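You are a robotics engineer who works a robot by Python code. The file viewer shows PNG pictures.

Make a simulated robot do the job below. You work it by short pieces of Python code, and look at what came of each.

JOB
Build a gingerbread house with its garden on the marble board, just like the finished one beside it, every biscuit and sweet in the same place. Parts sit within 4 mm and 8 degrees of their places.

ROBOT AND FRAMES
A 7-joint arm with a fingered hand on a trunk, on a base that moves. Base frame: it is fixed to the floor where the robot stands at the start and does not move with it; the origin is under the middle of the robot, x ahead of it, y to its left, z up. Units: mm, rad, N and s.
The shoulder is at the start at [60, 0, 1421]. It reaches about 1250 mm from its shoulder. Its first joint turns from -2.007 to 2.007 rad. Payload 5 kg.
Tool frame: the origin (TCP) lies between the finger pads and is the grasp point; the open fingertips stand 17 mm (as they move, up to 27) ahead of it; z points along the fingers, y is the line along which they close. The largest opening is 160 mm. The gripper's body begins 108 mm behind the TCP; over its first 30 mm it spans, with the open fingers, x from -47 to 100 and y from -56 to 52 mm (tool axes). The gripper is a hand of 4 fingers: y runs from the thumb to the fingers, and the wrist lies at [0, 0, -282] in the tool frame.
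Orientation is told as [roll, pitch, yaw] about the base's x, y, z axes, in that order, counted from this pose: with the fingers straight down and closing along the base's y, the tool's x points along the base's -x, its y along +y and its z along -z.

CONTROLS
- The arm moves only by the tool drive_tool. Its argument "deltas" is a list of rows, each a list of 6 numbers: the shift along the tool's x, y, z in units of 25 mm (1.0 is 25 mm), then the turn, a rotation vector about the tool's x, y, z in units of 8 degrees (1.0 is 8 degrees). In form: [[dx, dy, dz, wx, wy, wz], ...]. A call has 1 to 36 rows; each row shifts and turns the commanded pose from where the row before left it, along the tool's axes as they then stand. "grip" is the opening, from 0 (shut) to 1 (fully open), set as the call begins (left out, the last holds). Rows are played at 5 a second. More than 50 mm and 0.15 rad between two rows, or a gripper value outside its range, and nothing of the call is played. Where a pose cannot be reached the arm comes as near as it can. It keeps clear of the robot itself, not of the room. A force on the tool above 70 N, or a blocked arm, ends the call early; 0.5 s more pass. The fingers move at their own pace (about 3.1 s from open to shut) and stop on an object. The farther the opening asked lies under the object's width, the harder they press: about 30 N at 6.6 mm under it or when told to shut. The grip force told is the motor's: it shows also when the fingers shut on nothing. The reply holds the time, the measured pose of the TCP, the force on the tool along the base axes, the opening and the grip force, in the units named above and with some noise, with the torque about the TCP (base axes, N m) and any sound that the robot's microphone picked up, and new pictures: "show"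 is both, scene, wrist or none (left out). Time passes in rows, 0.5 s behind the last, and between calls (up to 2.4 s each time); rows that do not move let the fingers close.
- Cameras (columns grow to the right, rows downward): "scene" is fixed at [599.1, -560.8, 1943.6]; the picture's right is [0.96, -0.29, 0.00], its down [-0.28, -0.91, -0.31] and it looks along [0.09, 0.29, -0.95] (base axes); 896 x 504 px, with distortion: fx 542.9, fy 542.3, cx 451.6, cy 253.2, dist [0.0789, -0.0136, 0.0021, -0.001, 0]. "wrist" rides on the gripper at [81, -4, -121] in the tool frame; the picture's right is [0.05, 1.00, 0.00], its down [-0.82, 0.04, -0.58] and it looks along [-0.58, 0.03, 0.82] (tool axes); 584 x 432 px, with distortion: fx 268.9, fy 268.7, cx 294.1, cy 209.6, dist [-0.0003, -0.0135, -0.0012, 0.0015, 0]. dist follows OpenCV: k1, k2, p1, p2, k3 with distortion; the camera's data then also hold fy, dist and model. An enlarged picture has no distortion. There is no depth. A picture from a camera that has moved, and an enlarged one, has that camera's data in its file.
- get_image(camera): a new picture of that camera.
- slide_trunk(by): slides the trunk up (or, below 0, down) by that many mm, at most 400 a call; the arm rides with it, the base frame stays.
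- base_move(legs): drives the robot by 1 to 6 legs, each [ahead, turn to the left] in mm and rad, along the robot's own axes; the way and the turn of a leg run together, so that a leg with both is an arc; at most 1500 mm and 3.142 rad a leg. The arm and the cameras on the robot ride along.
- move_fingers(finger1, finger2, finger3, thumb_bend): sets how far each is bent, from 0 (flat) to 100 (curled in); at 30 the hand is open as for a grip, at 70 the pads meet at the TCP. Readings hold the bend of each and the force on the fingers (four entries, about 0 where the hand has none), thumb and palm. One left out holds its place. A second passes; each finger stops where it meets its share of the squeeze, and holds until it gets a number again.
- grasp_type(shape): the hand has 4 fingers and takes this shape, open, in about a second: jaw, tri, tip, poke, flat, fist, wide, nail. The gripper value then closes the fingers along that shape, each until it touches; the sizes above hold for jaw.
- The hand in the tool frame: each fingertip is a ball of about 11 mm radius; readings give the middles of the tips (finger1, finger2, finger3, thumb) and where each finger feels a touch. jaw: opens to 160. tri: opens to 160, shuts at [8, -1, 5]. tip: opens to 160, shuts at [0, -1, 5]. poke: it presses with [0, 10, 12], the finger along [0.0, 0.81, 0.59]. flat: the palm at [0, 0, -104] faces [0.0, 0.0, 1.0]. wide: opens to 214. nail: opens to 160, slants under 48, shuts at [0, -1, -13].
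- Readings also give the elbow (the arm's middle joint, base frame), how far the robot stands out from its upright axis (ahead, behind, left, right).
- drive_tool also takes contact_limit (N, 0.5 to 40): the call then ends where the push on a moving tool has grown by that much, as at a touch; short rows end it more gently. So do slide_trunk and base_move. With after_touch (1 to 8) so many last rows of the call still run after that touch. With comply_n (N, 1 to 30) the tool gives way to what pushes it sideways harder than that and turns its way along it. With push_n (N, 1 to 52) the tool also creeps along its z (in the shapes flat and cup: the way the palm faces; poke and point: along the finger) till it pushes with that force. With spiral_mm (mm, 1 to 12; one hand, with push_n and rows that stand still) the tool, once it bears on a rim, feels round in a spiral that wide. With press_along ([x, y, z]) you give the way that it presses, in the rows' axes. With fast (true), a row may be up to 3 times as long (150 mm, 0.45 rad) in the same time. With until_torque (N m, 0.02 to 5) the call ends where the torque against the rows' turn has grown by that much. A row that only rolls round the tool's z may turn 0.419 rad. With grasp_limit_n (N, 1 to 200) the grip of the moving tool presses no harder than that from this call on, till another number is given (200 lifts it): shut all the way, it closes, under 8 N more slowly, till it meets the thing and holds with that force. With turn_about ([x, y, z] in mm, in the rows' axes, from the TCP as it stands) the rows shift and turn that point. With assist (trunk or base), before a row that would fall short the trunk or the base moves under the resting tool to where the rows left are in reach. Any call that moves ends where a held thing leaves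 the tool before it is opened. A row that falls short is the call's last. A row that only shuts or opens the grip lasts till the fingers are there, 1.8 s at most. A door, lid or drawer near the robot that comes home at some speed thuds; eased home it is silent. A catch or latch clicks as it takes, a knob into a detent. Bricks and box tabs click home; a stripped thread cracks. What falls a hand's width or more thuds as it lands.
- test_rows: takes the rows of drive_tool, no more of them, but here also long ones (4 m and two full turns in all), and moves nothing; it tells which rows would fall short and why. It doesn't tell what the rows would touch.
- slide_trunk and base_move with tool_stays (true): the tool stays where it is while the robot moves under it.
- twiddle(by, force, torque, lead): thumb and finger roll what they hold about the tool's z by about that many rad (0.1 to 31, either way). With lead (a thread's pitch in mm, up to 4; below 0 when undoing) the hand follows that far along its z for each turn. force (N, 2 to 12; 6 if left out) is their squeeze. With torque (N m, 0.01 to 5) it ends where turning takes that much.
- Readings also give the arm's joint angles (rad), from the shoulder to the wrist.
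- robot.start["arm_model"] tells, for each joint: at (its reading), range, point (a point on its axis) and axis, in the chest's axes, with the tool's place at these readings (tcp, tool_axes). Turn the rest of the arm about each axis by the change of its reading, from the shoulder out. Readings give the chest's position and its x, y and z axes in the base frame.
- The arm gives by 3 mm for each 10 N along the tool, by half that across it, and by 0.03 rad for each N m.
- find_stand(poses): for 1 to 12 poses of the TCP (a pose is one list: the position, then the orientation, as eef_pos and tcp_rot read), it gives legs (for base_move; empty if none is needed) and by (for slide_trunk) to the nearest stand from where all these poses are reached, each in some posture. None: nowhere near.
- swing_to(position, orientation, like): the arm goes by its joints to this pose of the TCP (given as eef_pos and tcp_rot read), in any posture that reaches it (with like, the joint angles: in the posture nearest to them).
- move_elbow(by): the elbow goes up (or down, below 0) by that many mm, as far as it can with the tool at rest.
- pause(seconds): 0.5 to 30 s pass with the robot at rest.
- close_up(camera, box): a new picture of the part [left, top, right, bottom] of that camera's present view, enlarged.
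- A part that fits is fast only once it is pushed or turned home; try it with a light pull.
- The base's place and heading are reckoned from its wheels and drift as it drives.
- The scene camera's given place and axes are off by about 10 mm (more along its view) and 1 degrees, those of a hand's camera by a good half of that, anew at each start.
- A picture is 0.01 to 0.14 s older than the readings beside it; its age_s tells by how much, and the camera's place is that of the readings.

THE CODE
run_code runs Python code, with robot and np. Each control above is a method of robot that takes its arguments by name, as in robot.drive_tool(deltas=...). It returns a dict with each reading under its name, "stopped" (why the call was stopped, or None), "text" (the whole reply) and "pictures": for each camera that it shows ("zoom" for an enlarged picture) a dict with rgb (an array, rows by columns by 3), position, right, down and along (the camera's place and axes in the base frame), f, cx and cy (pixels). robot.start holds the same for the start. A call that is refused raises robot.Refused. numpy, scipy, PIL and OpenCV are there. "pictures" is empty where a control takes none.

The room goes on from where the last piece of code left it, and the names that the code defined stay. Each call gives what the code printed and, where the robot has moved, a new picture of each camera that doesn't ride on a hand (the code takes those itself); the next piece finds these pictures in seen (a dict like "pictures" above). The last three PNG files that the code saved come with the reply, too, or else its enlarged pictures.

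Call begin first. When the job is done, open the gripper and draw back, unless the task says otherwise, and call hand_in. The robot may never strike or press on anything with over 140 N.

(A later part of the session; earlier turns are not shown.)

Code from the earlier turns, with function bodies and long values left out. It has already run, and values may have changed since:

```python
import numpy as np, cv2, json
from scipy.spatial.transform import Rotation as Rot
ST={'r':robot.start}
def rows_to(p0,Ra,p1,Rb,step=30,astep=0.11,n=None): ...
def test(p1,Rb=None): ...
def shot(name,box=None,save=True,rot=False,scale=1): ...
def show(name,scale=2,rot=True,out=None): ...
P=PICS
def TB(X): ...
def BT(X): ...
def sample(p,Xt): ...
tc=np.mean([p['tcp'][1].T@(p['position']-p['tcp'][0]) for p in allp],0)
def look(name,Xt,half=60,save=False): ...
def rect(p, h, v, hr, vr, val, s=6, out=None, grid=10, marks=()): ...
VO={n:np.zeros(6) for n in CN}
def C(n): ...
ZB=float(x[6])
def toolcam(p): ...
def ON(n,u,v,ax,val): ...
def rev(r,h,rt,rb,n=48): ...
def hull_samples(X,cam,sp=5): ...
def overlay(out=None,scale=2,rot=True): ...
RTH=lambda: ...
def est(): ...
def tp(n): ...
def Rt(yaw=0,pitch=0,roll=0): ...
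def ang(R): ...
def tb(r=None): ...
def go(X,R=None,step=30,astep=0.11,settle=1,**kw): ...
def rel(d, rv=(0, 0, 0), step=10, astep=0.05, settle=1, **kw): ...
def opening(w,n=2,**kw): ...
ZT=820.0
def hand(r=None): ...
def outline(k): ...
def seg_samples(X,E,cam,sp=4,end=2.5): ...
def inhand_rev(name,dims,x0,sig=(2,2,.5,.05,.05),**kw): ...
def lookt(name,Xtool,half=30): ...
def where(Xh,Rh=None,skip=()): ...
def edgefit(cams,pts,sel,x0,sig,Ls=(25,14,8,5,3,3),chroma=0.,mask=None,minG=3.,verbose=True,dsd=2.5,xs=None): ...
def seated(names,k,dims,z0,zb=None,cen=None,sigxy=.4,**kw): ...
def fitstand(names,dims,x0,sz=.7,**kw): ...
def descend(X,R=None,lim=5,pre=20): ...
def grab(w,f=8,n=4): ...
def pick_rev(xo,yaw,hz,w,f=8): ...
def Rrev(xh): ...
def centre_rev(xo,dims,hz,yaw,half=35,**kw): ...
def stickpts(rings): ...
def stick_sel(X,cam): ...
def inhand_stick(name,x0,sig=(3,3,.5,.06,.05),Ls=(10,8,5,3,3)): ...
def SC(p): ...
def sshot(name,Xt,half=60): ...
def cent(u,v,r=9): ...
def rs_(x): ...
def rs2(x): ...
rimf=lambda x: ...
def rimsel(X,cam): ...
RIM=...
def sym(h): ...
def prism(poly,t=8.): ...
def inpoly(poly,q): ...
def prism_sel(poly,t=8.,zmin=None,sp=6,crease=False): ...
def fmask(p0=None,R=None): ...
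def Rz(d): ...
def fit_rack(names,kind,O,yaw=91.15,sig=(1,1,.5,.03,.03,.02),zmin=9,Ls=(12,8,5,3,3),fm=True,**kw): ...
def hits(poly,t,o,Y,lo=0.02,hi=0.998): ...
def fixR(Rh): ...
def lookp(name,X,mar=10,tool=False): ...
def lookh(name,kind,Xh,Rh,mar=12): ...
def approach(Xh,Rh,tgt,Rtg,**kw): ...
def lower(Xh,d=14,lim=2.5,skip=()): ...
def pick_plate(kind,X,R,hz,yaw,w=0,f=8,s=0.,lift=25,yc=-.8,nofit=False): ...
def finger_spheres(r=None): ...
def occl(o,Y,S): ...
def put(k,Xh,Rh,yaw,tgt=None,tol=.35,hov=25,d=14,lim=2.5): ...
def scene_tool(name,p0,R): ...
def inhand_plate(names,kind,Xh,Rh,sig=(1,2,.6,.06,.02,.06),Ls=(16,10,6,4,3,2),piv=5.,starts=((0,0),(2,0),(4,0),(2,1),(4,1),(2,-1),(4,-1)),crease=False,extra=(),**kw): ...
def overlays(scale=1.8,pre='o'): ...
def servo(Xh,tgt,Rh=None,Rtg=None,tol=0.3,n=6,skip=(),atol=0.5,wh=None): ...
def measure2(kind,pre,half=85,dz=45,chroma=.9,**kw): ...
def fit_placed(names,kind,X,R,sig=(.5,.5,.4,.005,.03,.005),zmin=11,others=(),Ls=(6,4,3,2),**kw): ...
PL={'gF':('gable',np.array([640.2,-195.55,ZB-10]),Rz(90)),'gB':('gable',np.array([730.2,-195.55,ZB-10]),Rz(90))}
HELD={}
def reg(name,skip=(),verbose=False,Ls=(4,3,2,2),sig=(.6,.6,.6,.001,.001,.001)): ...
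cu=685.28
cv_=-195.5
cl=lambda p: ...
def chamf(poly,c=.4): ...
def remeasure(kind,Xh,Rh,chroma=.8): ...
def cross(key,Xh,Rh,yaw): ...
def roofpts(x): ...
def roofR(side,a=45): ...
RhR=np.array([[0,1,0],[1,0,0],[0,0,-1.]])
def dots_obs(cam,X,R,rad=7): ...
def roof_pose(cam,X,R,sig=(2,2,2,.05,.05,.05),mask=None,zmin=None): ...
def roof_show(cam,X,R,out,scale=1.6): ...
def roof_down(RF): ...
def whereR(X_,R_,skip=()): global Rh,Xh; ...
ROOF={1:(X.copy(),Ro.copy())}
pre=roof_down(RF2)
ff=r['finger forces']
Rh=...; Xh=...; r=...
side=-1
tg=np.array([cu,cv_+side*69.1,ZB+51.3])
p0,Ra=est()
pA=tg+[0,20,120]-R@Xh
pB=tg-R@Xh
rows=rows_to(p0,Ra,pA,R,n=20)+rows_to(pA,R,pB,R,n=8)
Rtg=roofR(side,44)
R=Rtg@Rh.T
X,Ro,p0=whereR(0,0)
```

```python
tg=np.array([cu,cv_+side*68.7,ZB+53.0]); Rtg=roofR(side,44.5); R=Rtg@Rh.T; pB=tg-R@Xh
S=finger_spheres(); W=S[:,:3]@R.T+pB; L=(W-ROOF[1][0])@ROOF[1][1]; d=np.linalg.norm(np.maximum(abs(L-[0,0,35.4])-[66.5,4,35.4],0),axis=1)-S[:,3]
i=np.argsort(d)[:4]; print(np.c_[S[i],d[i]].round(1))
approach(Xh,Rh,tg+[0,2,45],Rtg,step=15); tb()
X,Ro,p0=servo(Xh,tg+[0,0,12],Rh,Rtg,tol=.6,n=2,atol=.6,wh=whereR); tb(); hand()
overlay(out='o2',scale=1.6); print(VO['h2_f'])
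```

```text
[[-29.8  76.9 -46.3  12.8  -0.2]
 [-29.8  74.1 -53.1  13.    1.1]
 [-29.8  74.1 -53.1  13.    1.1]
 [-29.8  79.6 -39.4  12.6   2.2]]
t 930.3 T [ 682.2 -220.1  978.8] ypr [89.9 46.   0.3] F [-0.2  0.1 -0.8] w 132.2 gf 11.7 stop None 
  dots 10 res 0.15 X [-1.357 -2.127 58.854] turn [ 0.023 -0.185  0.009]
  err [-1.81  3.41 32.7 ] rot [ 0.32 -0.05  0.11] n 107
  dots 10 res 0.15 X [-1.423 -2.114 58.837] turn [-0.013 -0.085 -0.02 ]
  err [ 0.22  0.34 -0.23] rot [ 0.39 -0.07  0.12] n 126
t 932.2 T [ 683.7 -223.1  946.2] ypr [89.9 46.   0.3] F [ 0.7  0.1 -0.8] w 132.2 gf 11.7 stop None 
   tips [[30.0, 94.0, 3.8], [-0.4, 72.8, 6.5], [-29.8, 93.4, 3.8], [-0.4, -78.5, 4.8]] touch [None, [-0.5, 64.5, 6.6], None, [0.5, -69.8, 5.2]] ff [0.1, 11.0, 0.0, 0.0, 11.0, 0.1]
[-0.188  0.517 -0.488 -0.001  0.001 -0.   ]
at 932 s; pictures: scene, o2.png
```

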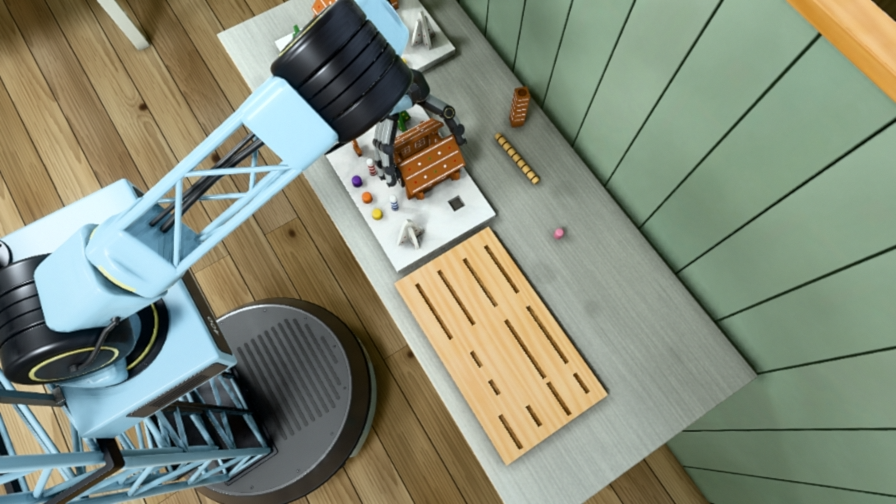

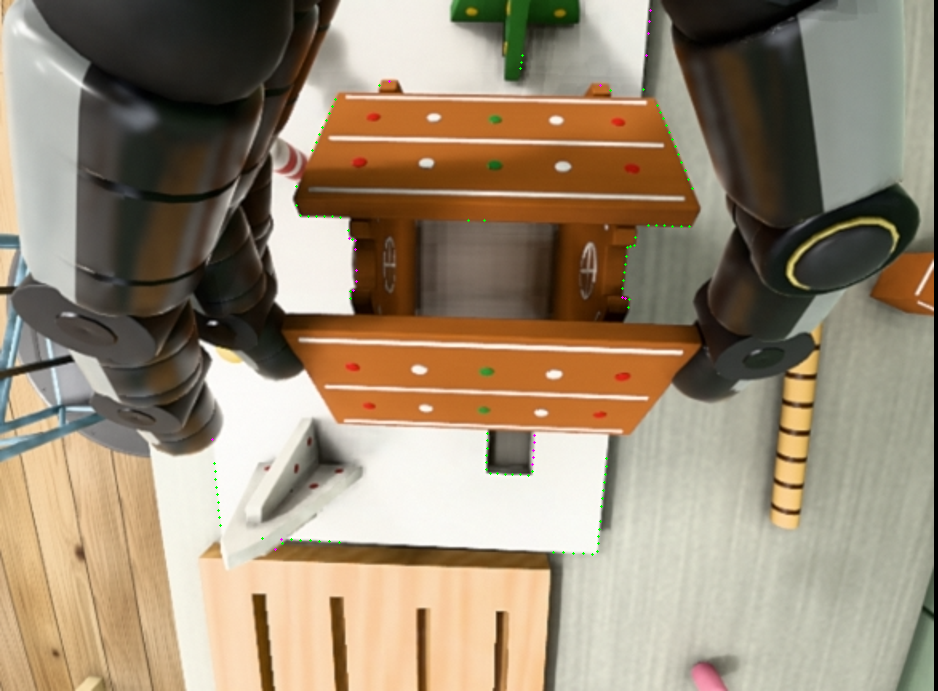

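```python
r=rel([0,-.3,-8],step=1,contact_limit=1.5); tb(); hand()
X,Ro,p0=whereR(0,0); print('err',X-tg,np.degrees(Rot.from_matrix(Ro@roofR(side,45).T).as_rotvec()),reg.n)
cr=ROOF[1][0]+ROOF[1][1]@[0,0,70.8]; cr[0]=cu-66.5
lookp('z1',cr+np.array([[-25,-25,-10],[25,25,10]]),5); show('z1',out='o2',scale=1.5)
```

```text
t 934.4 T [ 683.6 -222.8  938.6] ypr [89.9 46.   0.3] F [-0.5 -0.2 -0.8] w 132.2 gf 11.8 stop None 
   tips [[30.0, 94.0, 3.8], [-0.4, 72.8, 6.5], [-29.8, 93.4, 3.8], [-0.4, -78.5, 4.8]] touch [None, [-0.4, 65.2, 6.3], None, [-0.1, -68.5, 4.8]] ff [0.0, 10.9, 0.0, 0.1, 11.0, 0.1]
  dots 10 res 0.14 X [-1.458 -2.127 58.858] turn [ 0.021 -0.019  0.019]
err [ 0.612 -0.007  3.856] [ 0.878 -0.055  0.143] 120
at 934 s; pictures: scene, o2.png
```

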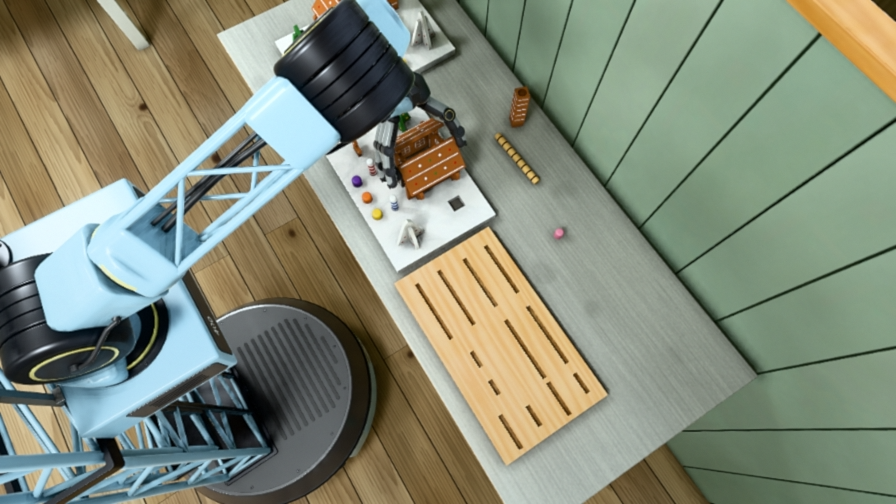

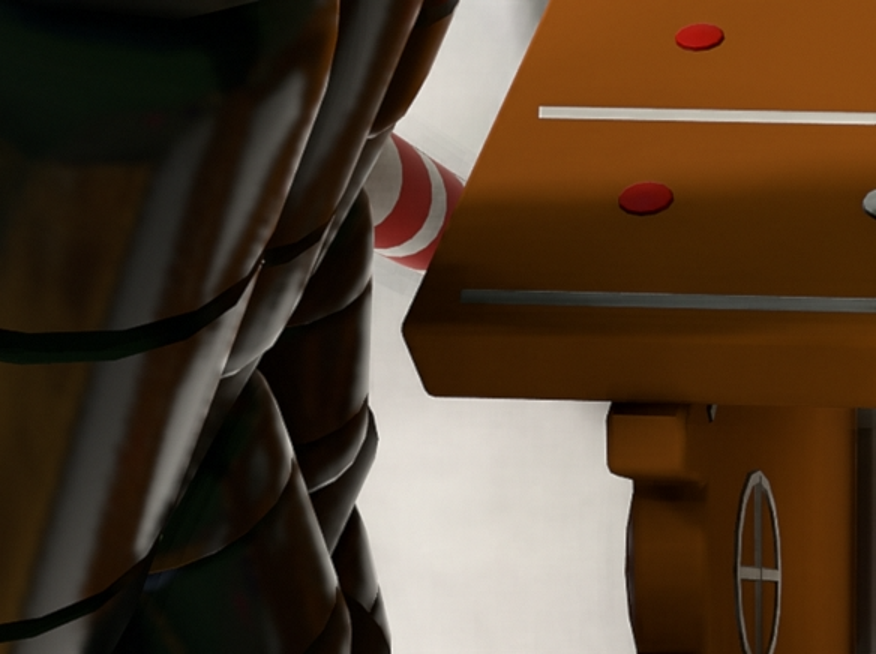

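```python
r=rel([-.4,0,-5.5],step=.8,contact_limit=1.8); tb(); hand(); print(r['wrist_torque'])
X,Ro,p0=whereR(0,0); print('err',X-tg,np.degrees(Rot.from_matrix(Ro@roofR(side,45).T).as_rotvec()),reg.n)
r=rel([0,-1.8,-1.5],step=.6,contact_limit=1.3); tb(); hand(); print(r['wrist_torque'])
X,Ro,p0=whereR(0,0); print('err',X-tg,np.degrees(Rot.from_matrix(Ro@roofR(side,45).T).as_rotvec()),reg.n)
roof_show(toolcam(P['h2']),Xh,Rh,'o1'); overlay(out='o2',scale=1.6)
```

```text
t 936.5 T [ 684.4 -222.6  933.5] ypr [89.9 46.   0.2] F [0.6 1.1 1.1] w 132.3 gf 11.7 stop stopped in row 8: the force on the tool changed by as much as was asked; the commanded pose now lies on the row's line, as far along as the tool got 
   tips [[30.0, 94.0, 3.8], [-0.4, 72.8, 6.5], [-29.8, 93.4, 3.8], [-0.4, -78.5, 4.8]] touch [None, [0.0, 64.9, 5.8], None, [-0.2, -69.6, 4.3]] ff [0.1, 10.9, 0.1, 0.0, 11.0, 0.0]
[0.04, -0.01, 0.0]
  dots 10 res 0.14 X [-0.673 -2.057 58.683] turn [-0.028  0.812  0.031]
err [0.267 0.5   0.169] [ 0.01  -0.106  0.088] 129
t 937.9 T [ 684.8 -223.2  933.4] ypr [89.9 46.   0.2] F [-0.3  1.   1.6] w 132.3 gf 11.8 stop stopped in row 4: the force on the tool changed by as much as was asked; the commanded pose now lies on the row's line, as far along as the tool got 
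   tips [[30.0, 94.0, 3.8], [-0.4, 72.8, 6.5], [-29.8, 93.4, 3.8], [-0.4, -78.5, 4.8]] touch [None, [-0.2, 65.5, 6.2], None, [0.8, -68.8, 5.1]] ff [0.1, 11.4, 0.0, 0.0, 11.0, 0.1]
[0.01, -0.04, 0.01]
  dots 10 res 0.13 X [-0.754 -2.006 58.652] turn [-0.    -0.113 -0.012]
err [0.515 0.339 0.245] [ 0.128 -0.131  0.082] 121
at 938 s; pictures: scene, o1.png, o2.png
```

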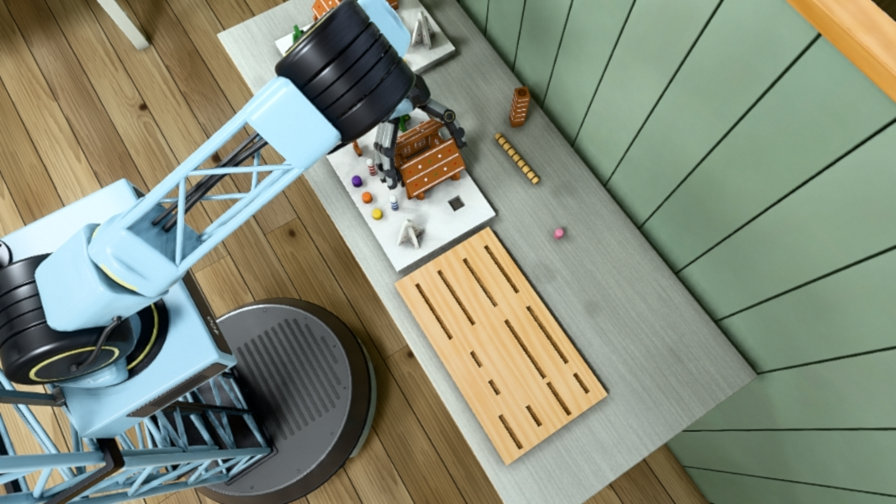

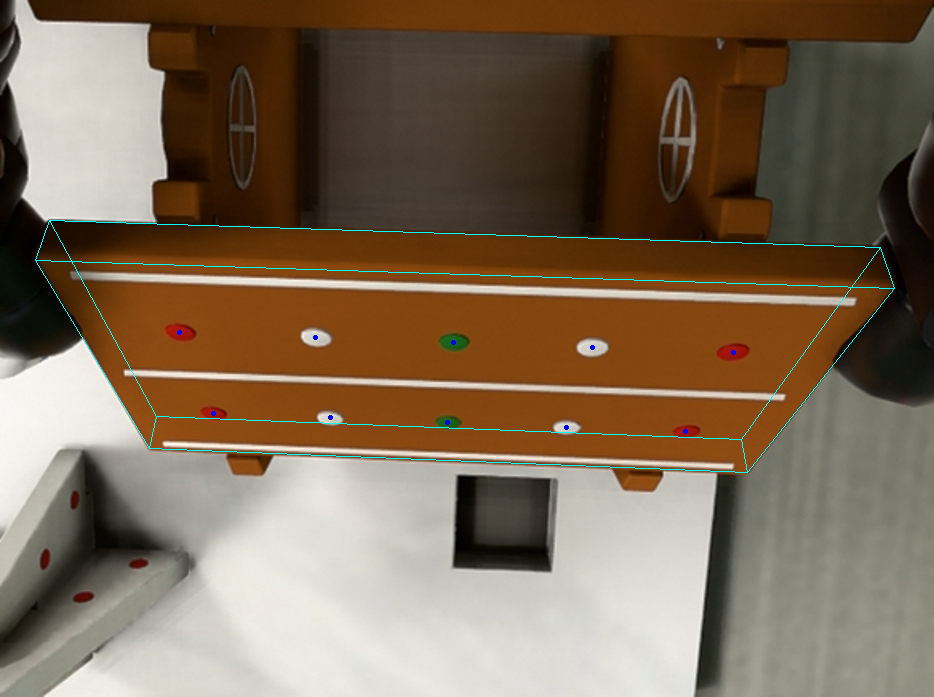

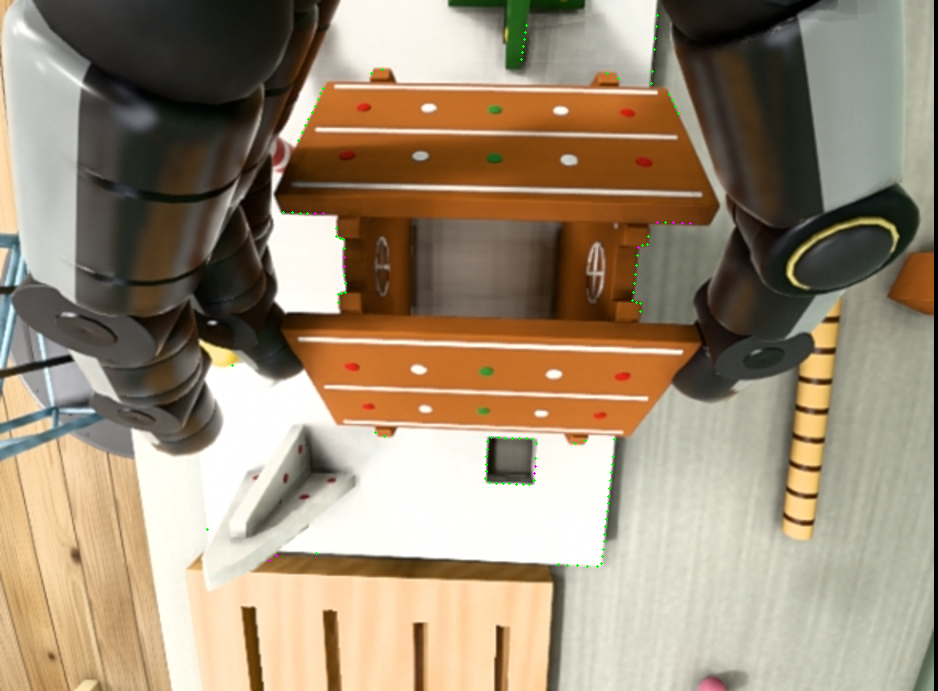

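```python
r=opening(158,4); tb(); hand()
X,Ro,p0=whereR(0,0); print('err',X-tg,np.degrees(Rot.from_matrix(Ro@roofR(side,45).T).as_rotvec()),reg.n)
ROOF[-1]=(X.copy(),Ro.copy()); HELD.clear(); PL['rR']=('roof',*ROOF[-1])
r=rel([0,10,35],step=4,settle=0,contact_limit=2.5); tb()
if not r['stopped']:
    r=rel([0,10,85],step=15,settle=2); tb()
    shot('a1',save=False); reg('a1'); overlay(out='o2',scale=1.6)
```

```text
t 940.5 T [ 685.2 -223.1  933.8] ypr [89.9 46.   0.3] F [-0.   0.3  0.1] w 157.7 gf 0.0 stop None 
   tips [[30.3, 124.3, -15.1], [0.2, 89.6, 6.0], [-30.3, 125.0, -15.5], [0.0, -92.4, 4.1]] touch None ff [0.0, 0.1, 0.0, 0.1, 0.0, 0.0]
  dots 10 res 0.15 X [-0.771 -1.823 58.231] turn [ 0.013 -0.102 -0.031]
err [0.438 0.537 0.254] [ 0.206 -0.09   0.068] 126
t 943.0 T [ 684.  -214.   968.2] ypr [89.8 46.   0.3] F [0.3 0.6 0.4] w 157.7 gf 0.2 stop None 
t 945.1 T [ 683.3 -203.4 1054.2] ypr [89.8 46.   0.3] F [-0.8 -0.4 -0.8] w 157.7 gf 0.1 stop None
at 945 s; pictures: scene, o2.png
```

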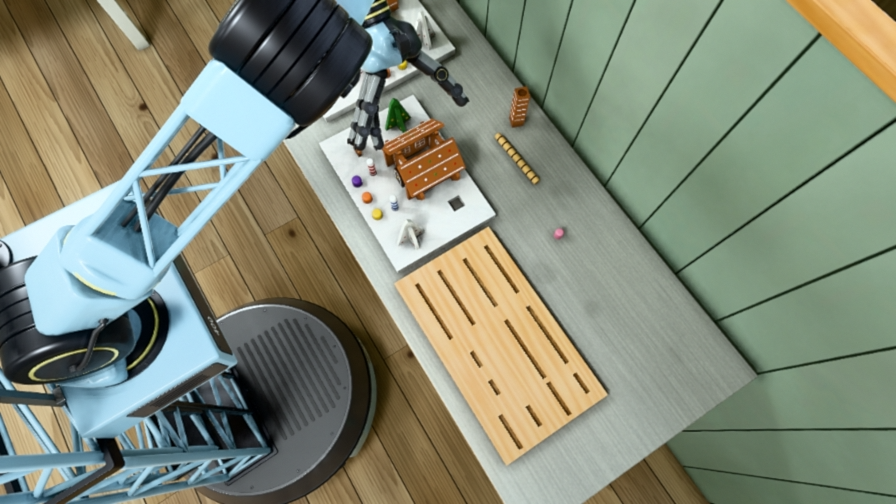

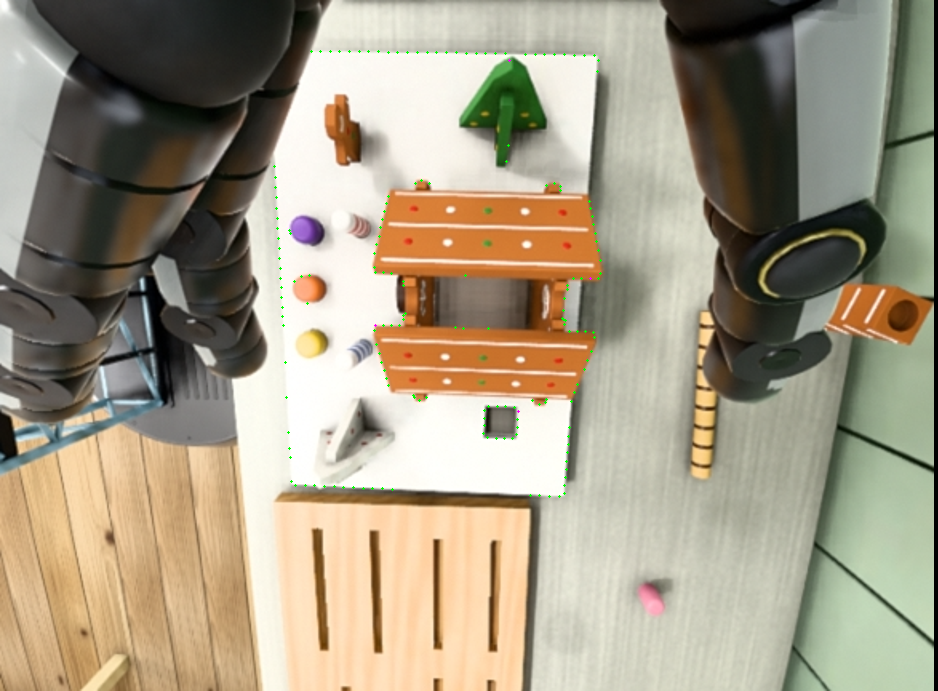

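```python
Rv=Rt(90,36)
go([685,-205,1075],Rv,settle=2); tb()
look('tA',[cu,cv_,ZB+90],85); shot('tA_f',save=False); reg('tA_f'); print(VO['tA_f'],reg.n)
print(test(TB(np.array([685,213,1075.]))))
```

```text
t 946.2 T [ 686.7 -205.5 1074.2] ypr [89.9 36.2 -0.1] F [ 0.7  0.5 -0.4] w 157.7 gf 0.0 stop None 
[-0.294  0.403  0.007 -0.     0.001 -0.   ] 190
every row is in reach
fingertips at the last pose, as now bent (base frame): [[489.0, 335.0, 1106.0], [521.0, 356.0, 1071.0], [476.0, 382.0, 1071.0], [695.0, 403.0, 1073.0]]
at 946 s; pictures: scene, 1287_zoom.png
```

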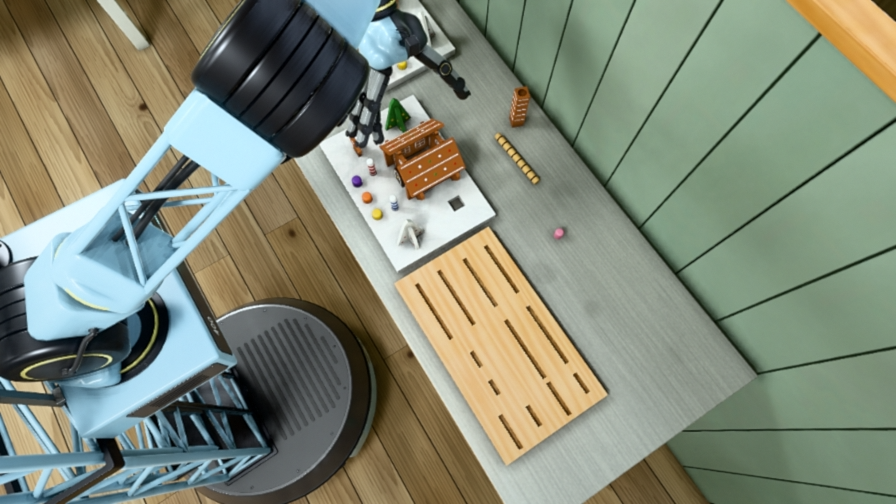

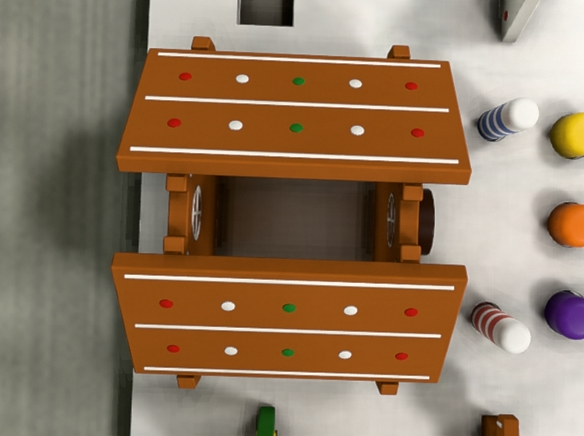

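```python
go([685,0,1085],Rv,step=25,settle=0); go([685,213,1075],Rv,step=25,settle=3); tb()
look('tM',[cu,cv_+418,ZB+90],85); show('tM_f',out='o1',scale=1.6); show('tM',out='o2',scale=1.6); show('tA',out='o3',scale=1.6)
```

```text
t 950.9 T [ 683.4  213.1 1077.2] ypr [90.3 35.9  0.1] F [-0.4  0.9  0. ] w 157.7 gf 0.1 stop None
at 951 s; pictures: scene, o1.png, o2.png, o3.png
```

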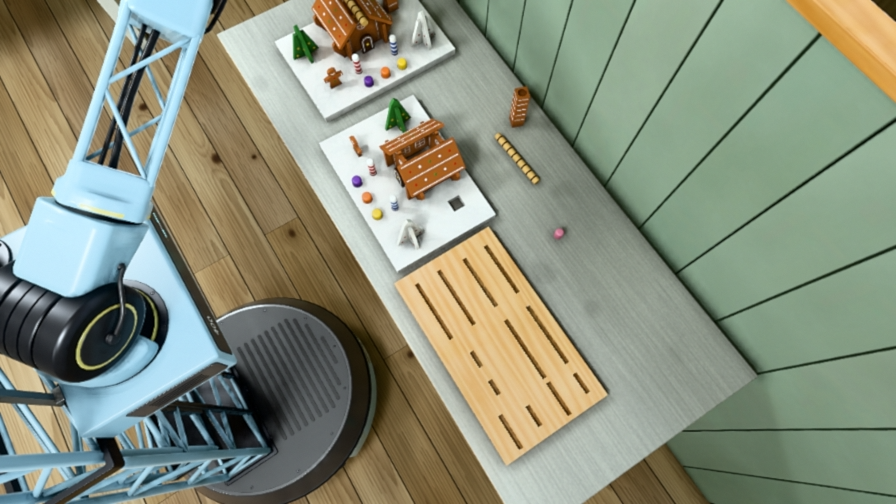

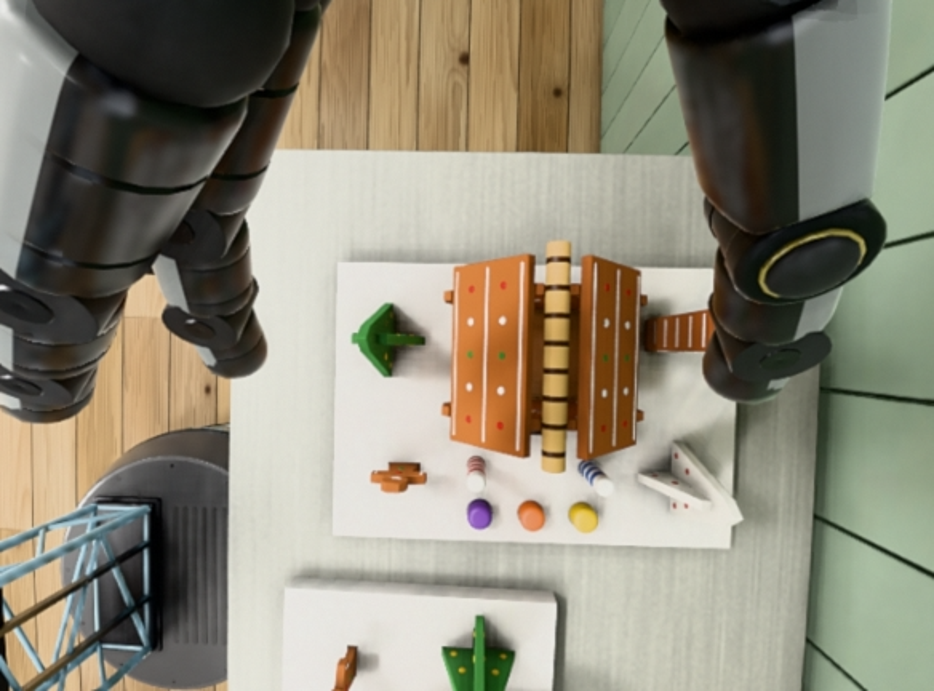

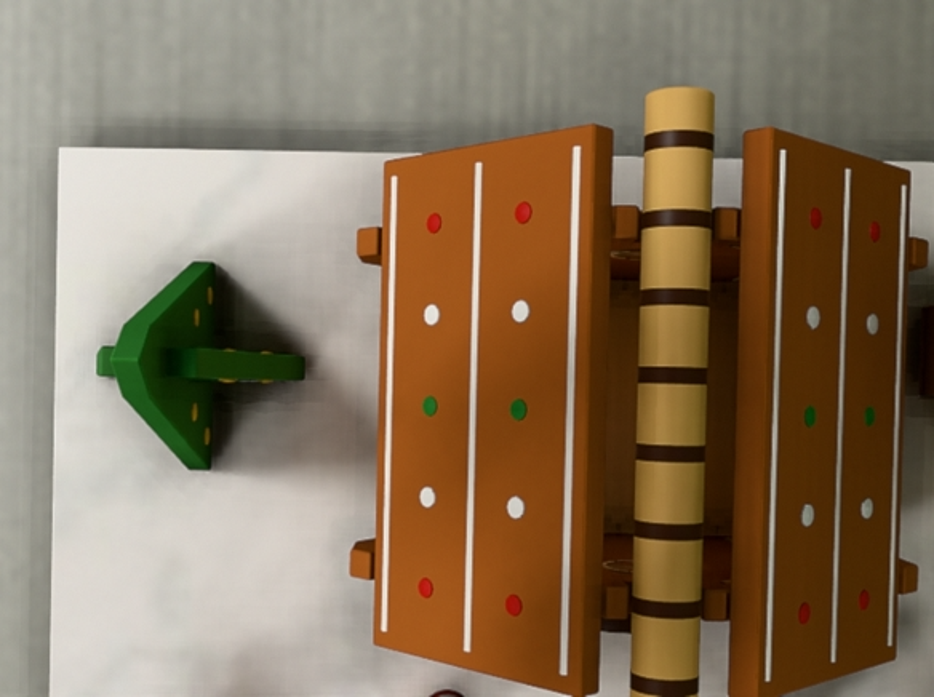

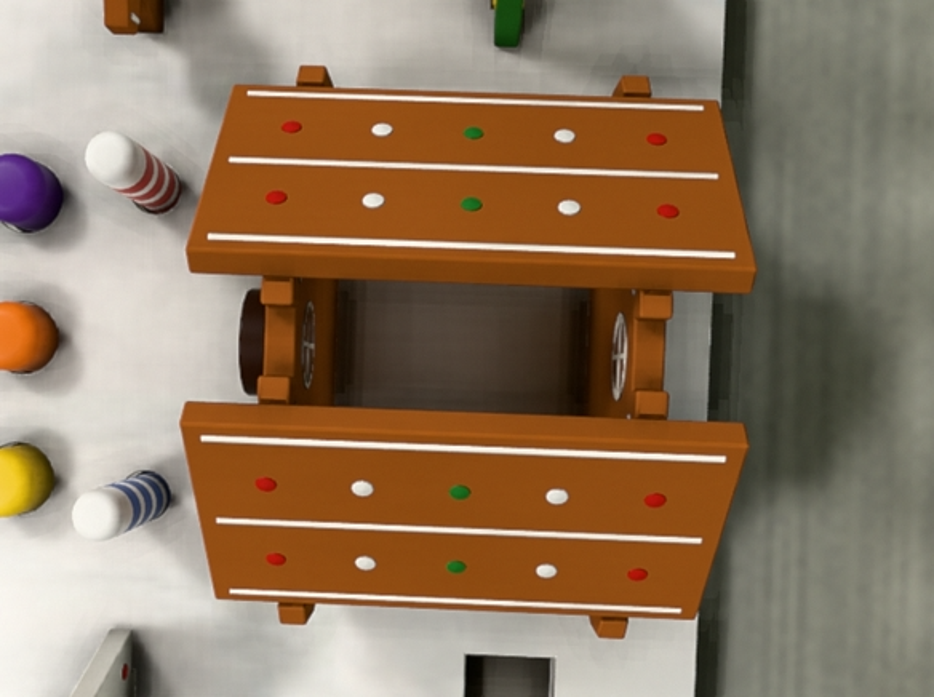

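```python
cs=[ON('tM_f',a*2/1.6,b*2/1.6,'z',ZB) for a,b in [(338,263),(333,535),(729,548)]]; print(np.round(cs,1))
e1=ON('tM_f',559*2/1.6,241*2/1.6,'z',ZB+104); e2=ON('tM_f',553*2/1.6,471*2/1.6,'z',ZB+104); print(e1,e2)
cm=(e1+e2)/2
p0,R=est(); cam=p0+R@tc; print(cam)
go(p0+[cm[0]-cam[0],cm[1]-cam[1],0],Rv,settle=3); tb()
look('tM2',cm,85); show('tM2_f',out='o1',scale=1.6); show('tM2',out='o2',scale=2)
```

```text
[[553.  284.  838.9]
 [557.9  35.9 838.9]
 [916.1  43.3 838.9]]
[731.974 284.858 942.875] [735.198 134.027 942.875]
[ 687.815  217.41  1221.629]
t 951.9 T [ 729.7  202.9 1076.8] ypr [90.3 35.9  0.1] F [0.5 0.3 0.6] w 157.7 gf 0.1 stop None
at 952 s; pictures: scene, o1.png, o2.png
```

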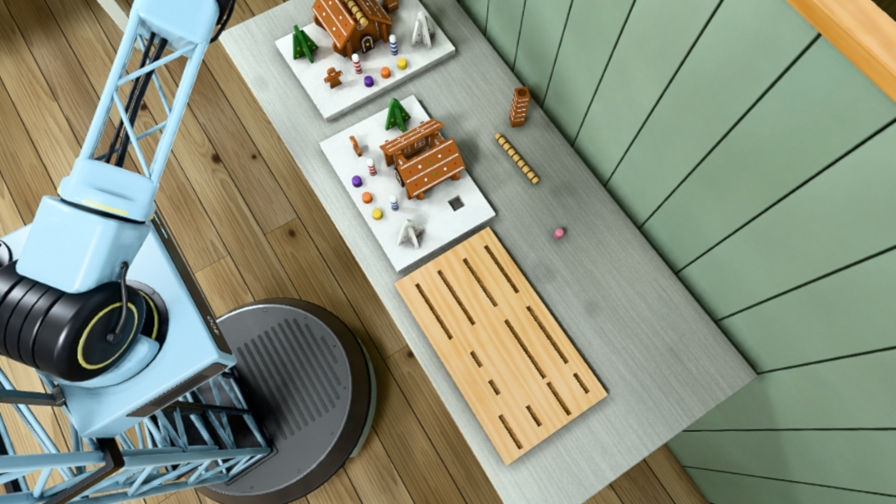

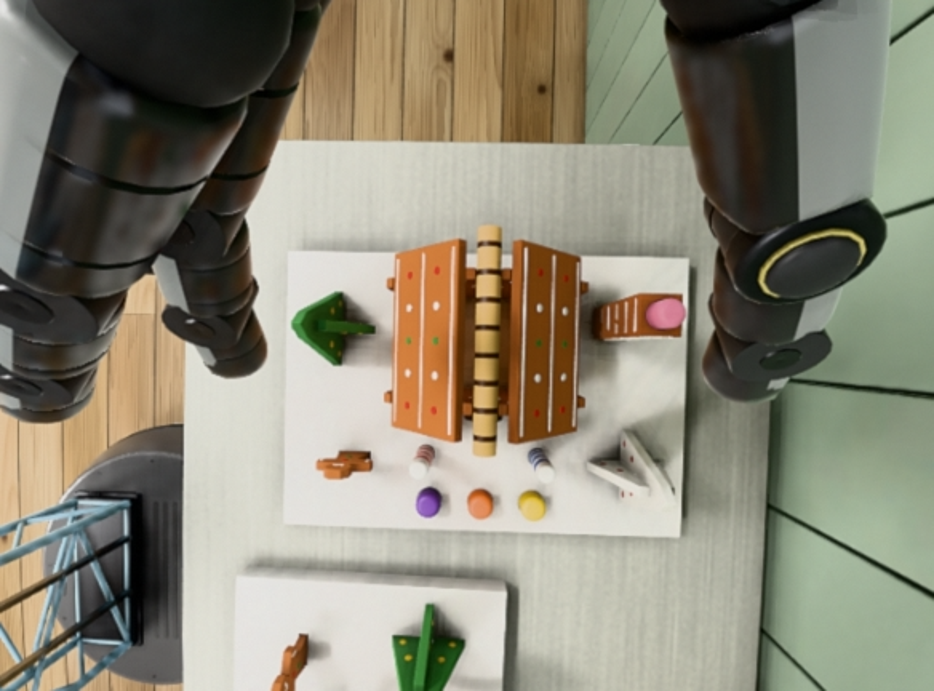

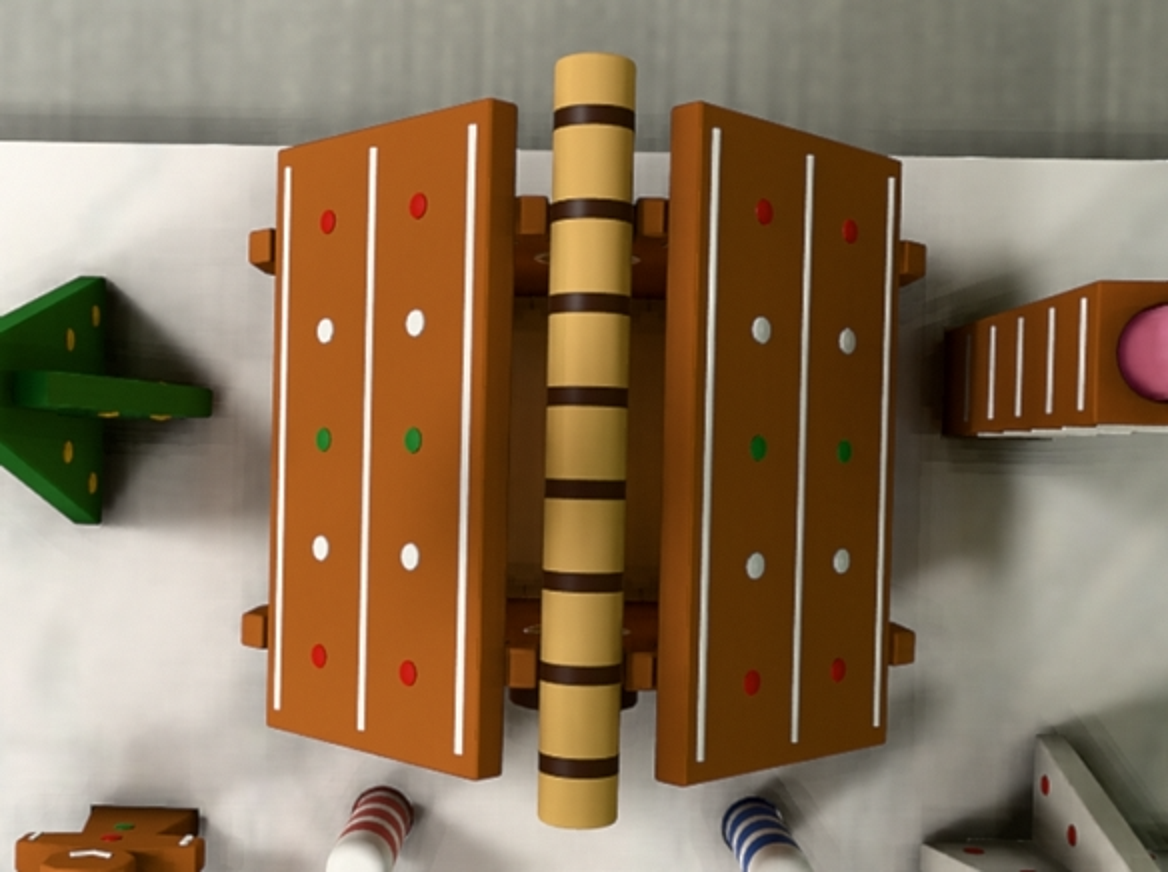

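```python
cB=np.array([(RIM[0]+RIM[1])/2,(RIM[2]+RIM[3])/2,0]); 
def m2t(X,x): return (np.array(X)-cB)@Rz(x[2]).T+[x[0],x[1],0]
def fit_model(name,x0=(734.5,163.6,91.2)):
    c=C(name); p0,Rp=tp(name); fm=fmask(p0,Rp)
    def sel(X,cam):
        S=rimsel(X,cam); i,j,t=S[:,0].astype(int),S[:,1].astype(int),S[:,2:3]; Y=X[i]*(1-t)+X[j]*t; d=X[j]-X[i]; d/=np.linalg.norm(d,axis=1)[:,None]; n=-np.c_[d[:,1],-d[:,0],0*d[:,0]]
        a=sample(cam,(Y+4*n)[None])[0].astype(float); b=sample(cam,(Y-4*n)[None])[0].astype(float)
        return S[(a.min(1)>110)&(np.ptp(a,axis=1)<25)&(np.ptp(b,axis=1)<35)&(b.mean(1)>70)&fm(Y,cam)]
    return edgefit([c],lambda x:m2t(rimf(RIM),x),sel,x0,(3,3,1),Ls=(5,3,2,2))
def mcam(name,x):
    # camera of a model picture, moved so that the model's board lies on mine
    c=dict(C(name)); Rm=RTH()@Rz(-x[2])@RTH().T
    c['position']=TB(Rz(-x[2])@(BT(c['position'])-[x[0],x[1],0])+cB)
    for k in ('right','down','along'): c[k]=Rm@np.array(c[k])
    return c
xm=fit_model('tM2_f'); cM=mcam('tM2',xm)
for sd in (1,-1):
    X,R=roof_pose(cM,*ROOF[sd],sig=(2,2,.3,.01,.02,.02)); print(' model',sd,X-[cu,cv_,ZB]); 
    X,R=roof_pose(C('tA'),*ROOF[sd],sig=(2,2,.3,.01,.02,.02)); print(' mine',sd,X-[cu,cv_,ZB])
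rect(cM,'v','u',(cv_+30,cv_-30),(cu+85,cu-85),ZB+101,s=5,out='o1')
```

```text
fit [735.534 162.451  91.215] sd [0.703 0.352 0.167] n 94 med 0.16 inl 1.0
  dots 10 res 0.13 X [ 685.499 -127.575  891.964] turn [-0.073  0.195 -0.076]
 model 1 [ 0.219 67.925 53.09 ]
  dots 10 res 0.11 X [ 685.62  -128.031  891.681] turn [-0.278  0.054 -0.004]
 mine 1 [ 0.34  67.469 52.807]
  dots 10 res 0.11 X [ 685.509 -264.034  892.188] turn [ 0.147  0.125 -0.07 ]
 model -1 [  0.229 -68.534  53.313]
  dots 10 res 0.09 X [ 685.769 -264.303  891.911] turn [0.267 0.06  0.017]
 mine -1 [  0.489 -68.803  53.037]
at 952 s; pictures: o1.png
```

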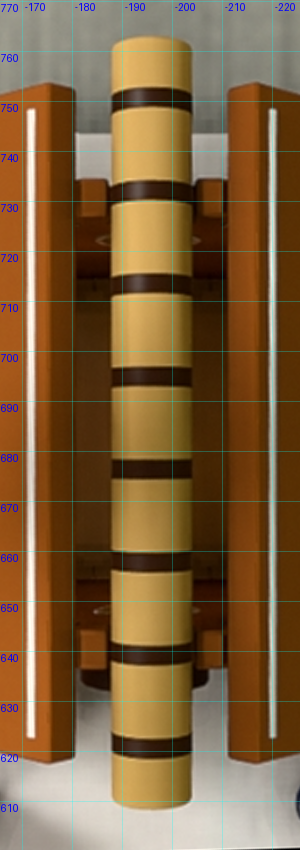

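```python
XM=xm.copy()
go([700,-100,1085],Rt(90,20),step=25,settle=0)
go([760,-200,1075],Rt(45,5),step=20,astep=.09,settle=0)
go([850,-230,1060],Rt(0),step=20,astep=.09,settle=3); tb()
look('c1',[945,-195,880],80); show('c1',out='o1',scale=2); show('c1_f',out='o2',scale=2)
```

```text
t 960.0 T [ 848.1 -230.4 1060.3] ypr [-0.1 -0.1 -0.1] F [ 0.3 -0.3 -0.3] w 157.7 gf 0.1 stop None
at 960 s; pictures: scene, o1.png, o2.png
```

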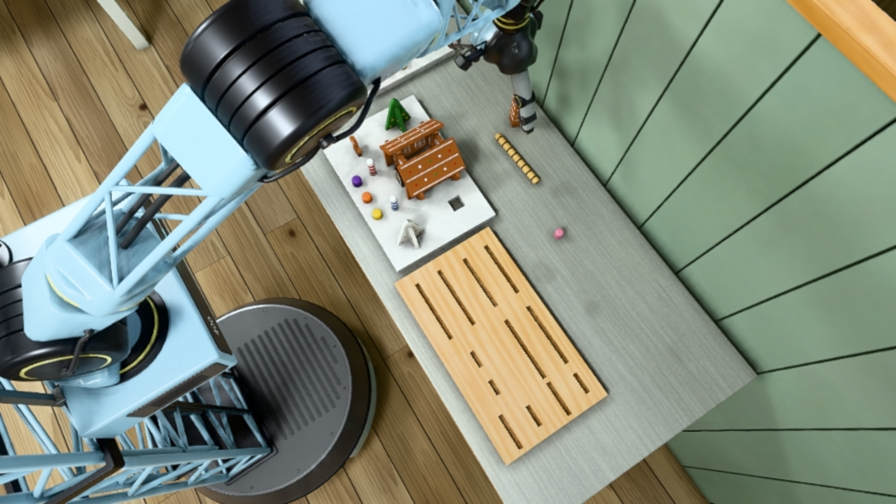

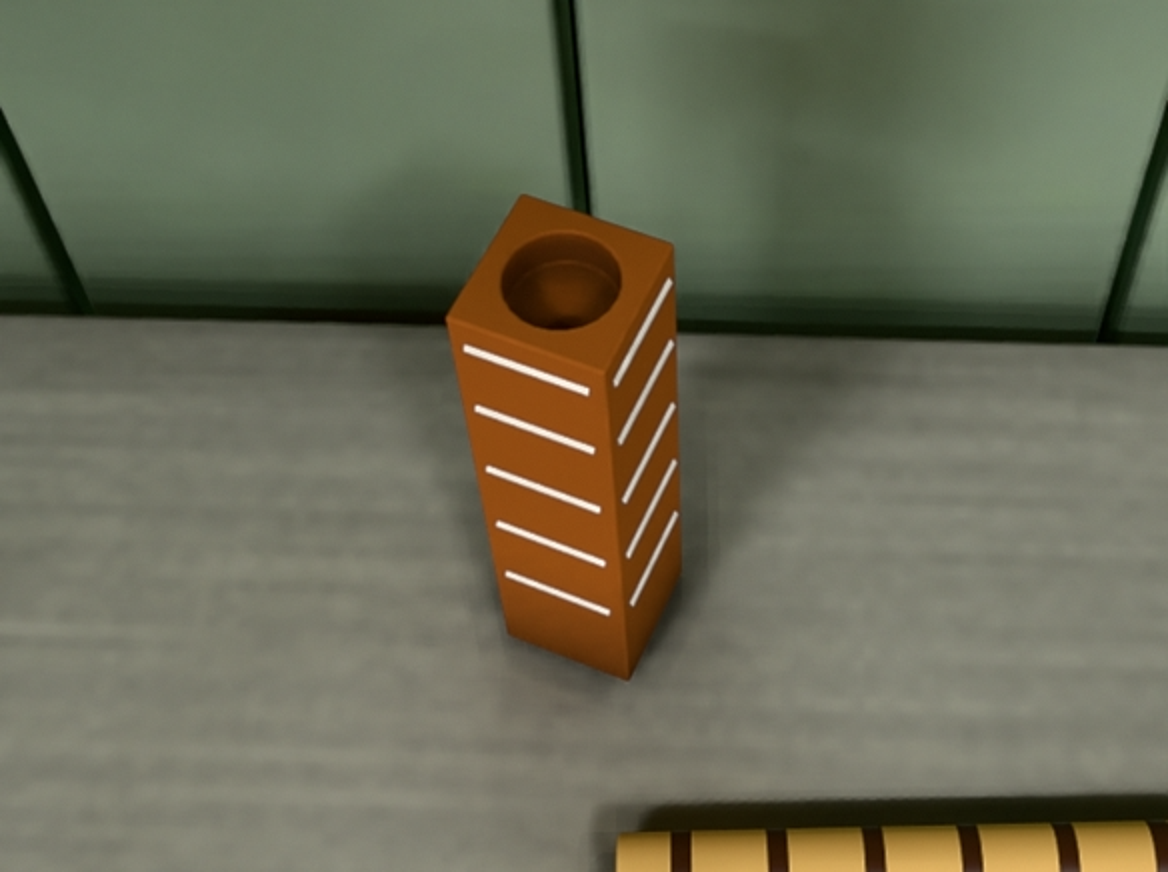

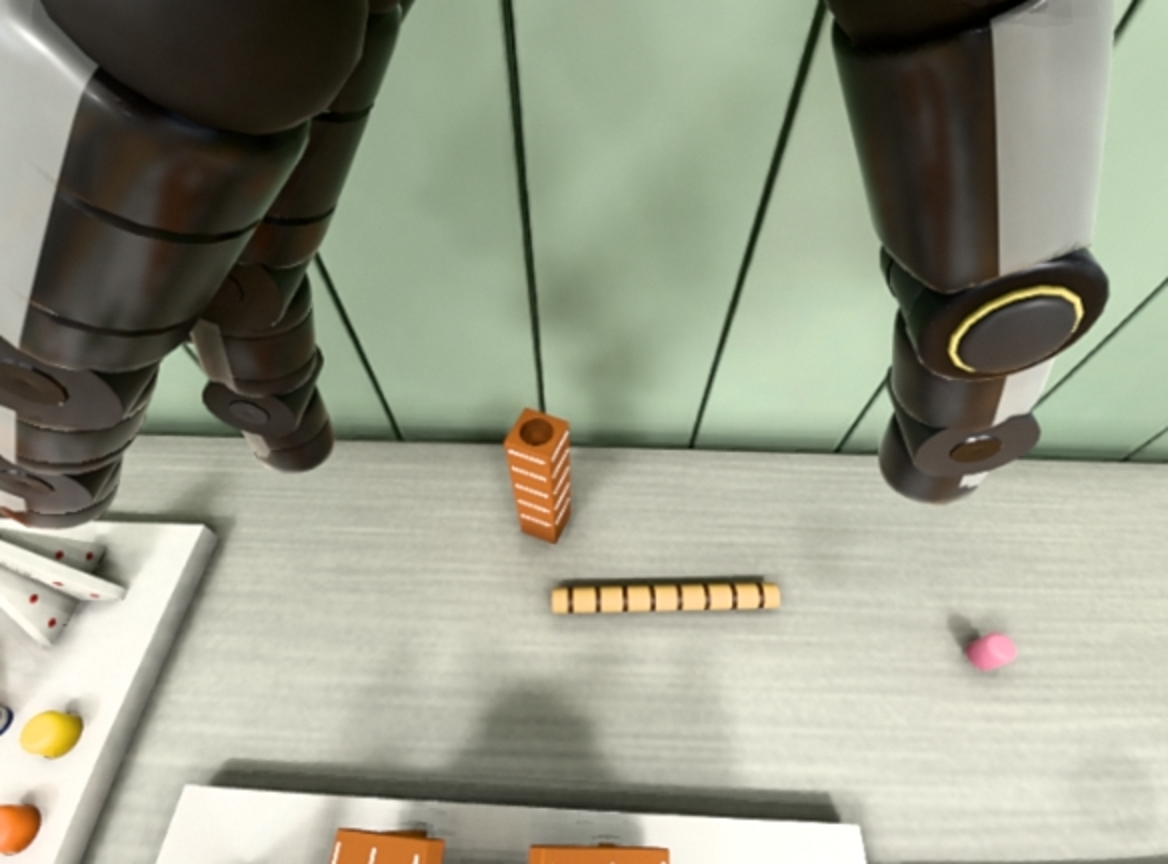

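```python
B=np.array([ON('c1',a,b,'z',ZT) for a,b in [(508,633),(628,680),(682,578)]]); print(B.round(1))
for h in (115,120,125): print(h,np.array([ON('c1',a,b,'z',ZT+h) for a,b in [(447,318),(606,372),(674,246),(523,193)]])[:,:2].round(1).tolist())
print('edge',ON('c1',100,317,'z',ZT),ON('c1',1100,343,'z',ZT))
def box(a,h,b=None):
    b=a if b is None else b
    return np.array([[sx*a/2,sy*b/2,z] for z in (0,h) for sx,sy in [(-1,-1),(1,-1),(1,1),(-1,1)]])
yaw=np.degrees(np.arctan2(*(B[2]-B[1])[1::-1])); c0=(B[0]+B[2])/2; print(yaw,c0)
xc=edgefit([C('c1')],lambda x:box(x[3],x[4])@Rz(x[2]).T+[x[0],x[1],ZT],hull_samples,[c0[0],c0[1],yaw,28,120],(3,3,4,1,4),Ls=(10,6,4,3,2),chroma=.7)
overlay(out='o1',scale=2)
```

```text
[[ 932.6 -177.9  820. ]
 [ 923.4 -203.6  820. ]
 [ 947.2 -213.3  820. ]]
115 [[932.0, -178.1], [923.1, -204.1], [948.1, -213.1], [957.8, -187.4]]
120 [[928.5, -179.1], [919.8, -204.5], [944.3, -213.4], [953.8, -188.2]]
125 [[925.1, -180.1], [916.5, -205.0], [940.5, -213.7], [949.8, -189.1]]
edge [1007.607  -74.524  820.   ] [1012.375 -305.781  820.   ]
-22.07819942261802 [ 939.897 -195.582  820.   ]
fit [ 940.471 -195.474  -20.009   27.443  114.706] sd [0.411 0.121 0.928 0.224 0.694] n 121 med 0.11 inl 0.98
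at 960 s; pictures: o1.png
```

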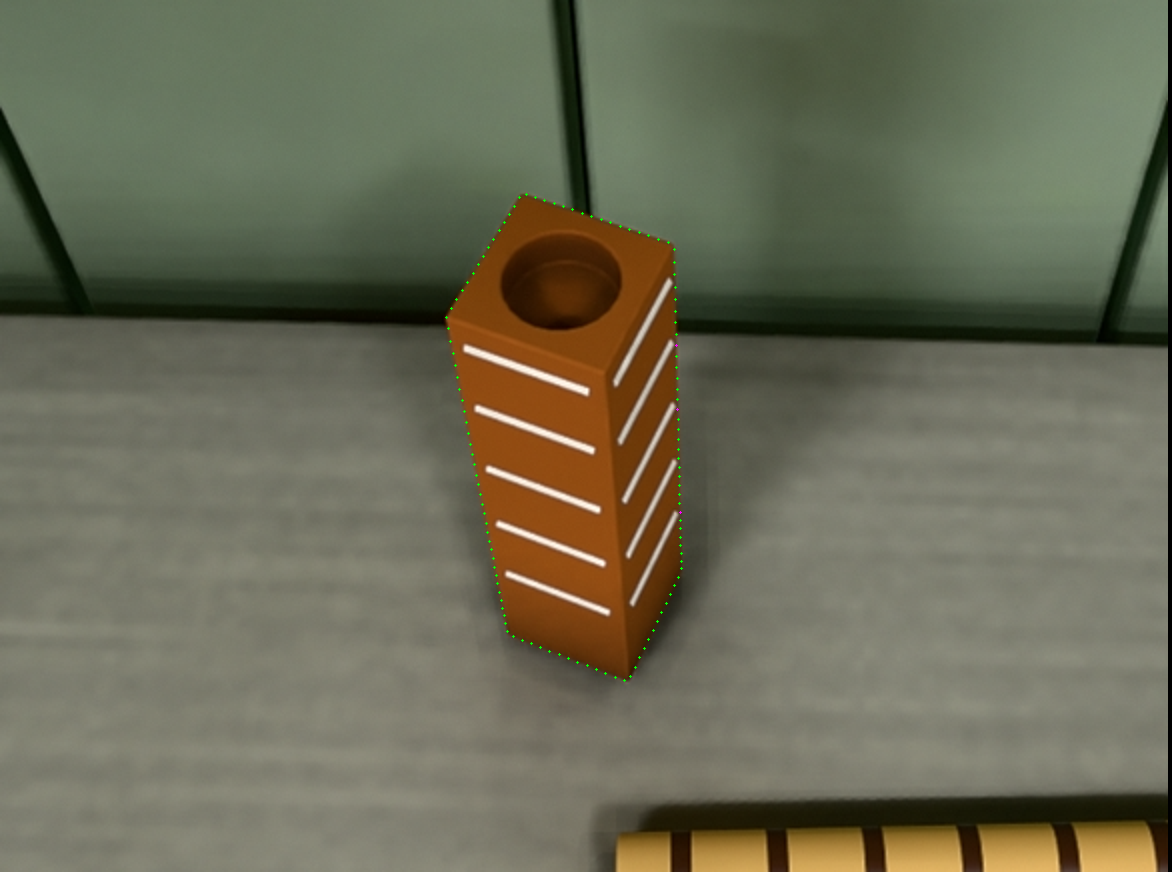

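```python
look('w1',[893,-287,828],70)
go([840,-420,1060],Rt(0),step=25,settle=3); tb()
look('c2',[940,-195,880],80); look('w2',[893,-287,828],70); look('p2',[858.7,-482,832],30)
show('c2_f',out='o2',scale=2)
xc=edgefit([C('c1'),C('c2')],lambda x:box(x[3],x[4])@Rz(x[2]).T+[x[0],x[1],ZT],hull_samples,xc,(3,3,4,1,4),Ls=(10,6,4,3,2),chroma=.7); overlay(out='o1',scale=1.5)
```

```text
t 962.3 T [ 840.9 -418.8 1059.8] ypr [ 0.  -0.1 -0.1] F [-0.   0.6 -0.8] w 157.7 gf 0.0 stop None 
fit [ 941.43  -195.341  -19.714   27.66   113.11 ] sd [0.21  0.122 0.596 0.145 0.375] n 210 med 0.2 inl 0.85
at 962 s; pictures: scene, o2.png, o1.png
```

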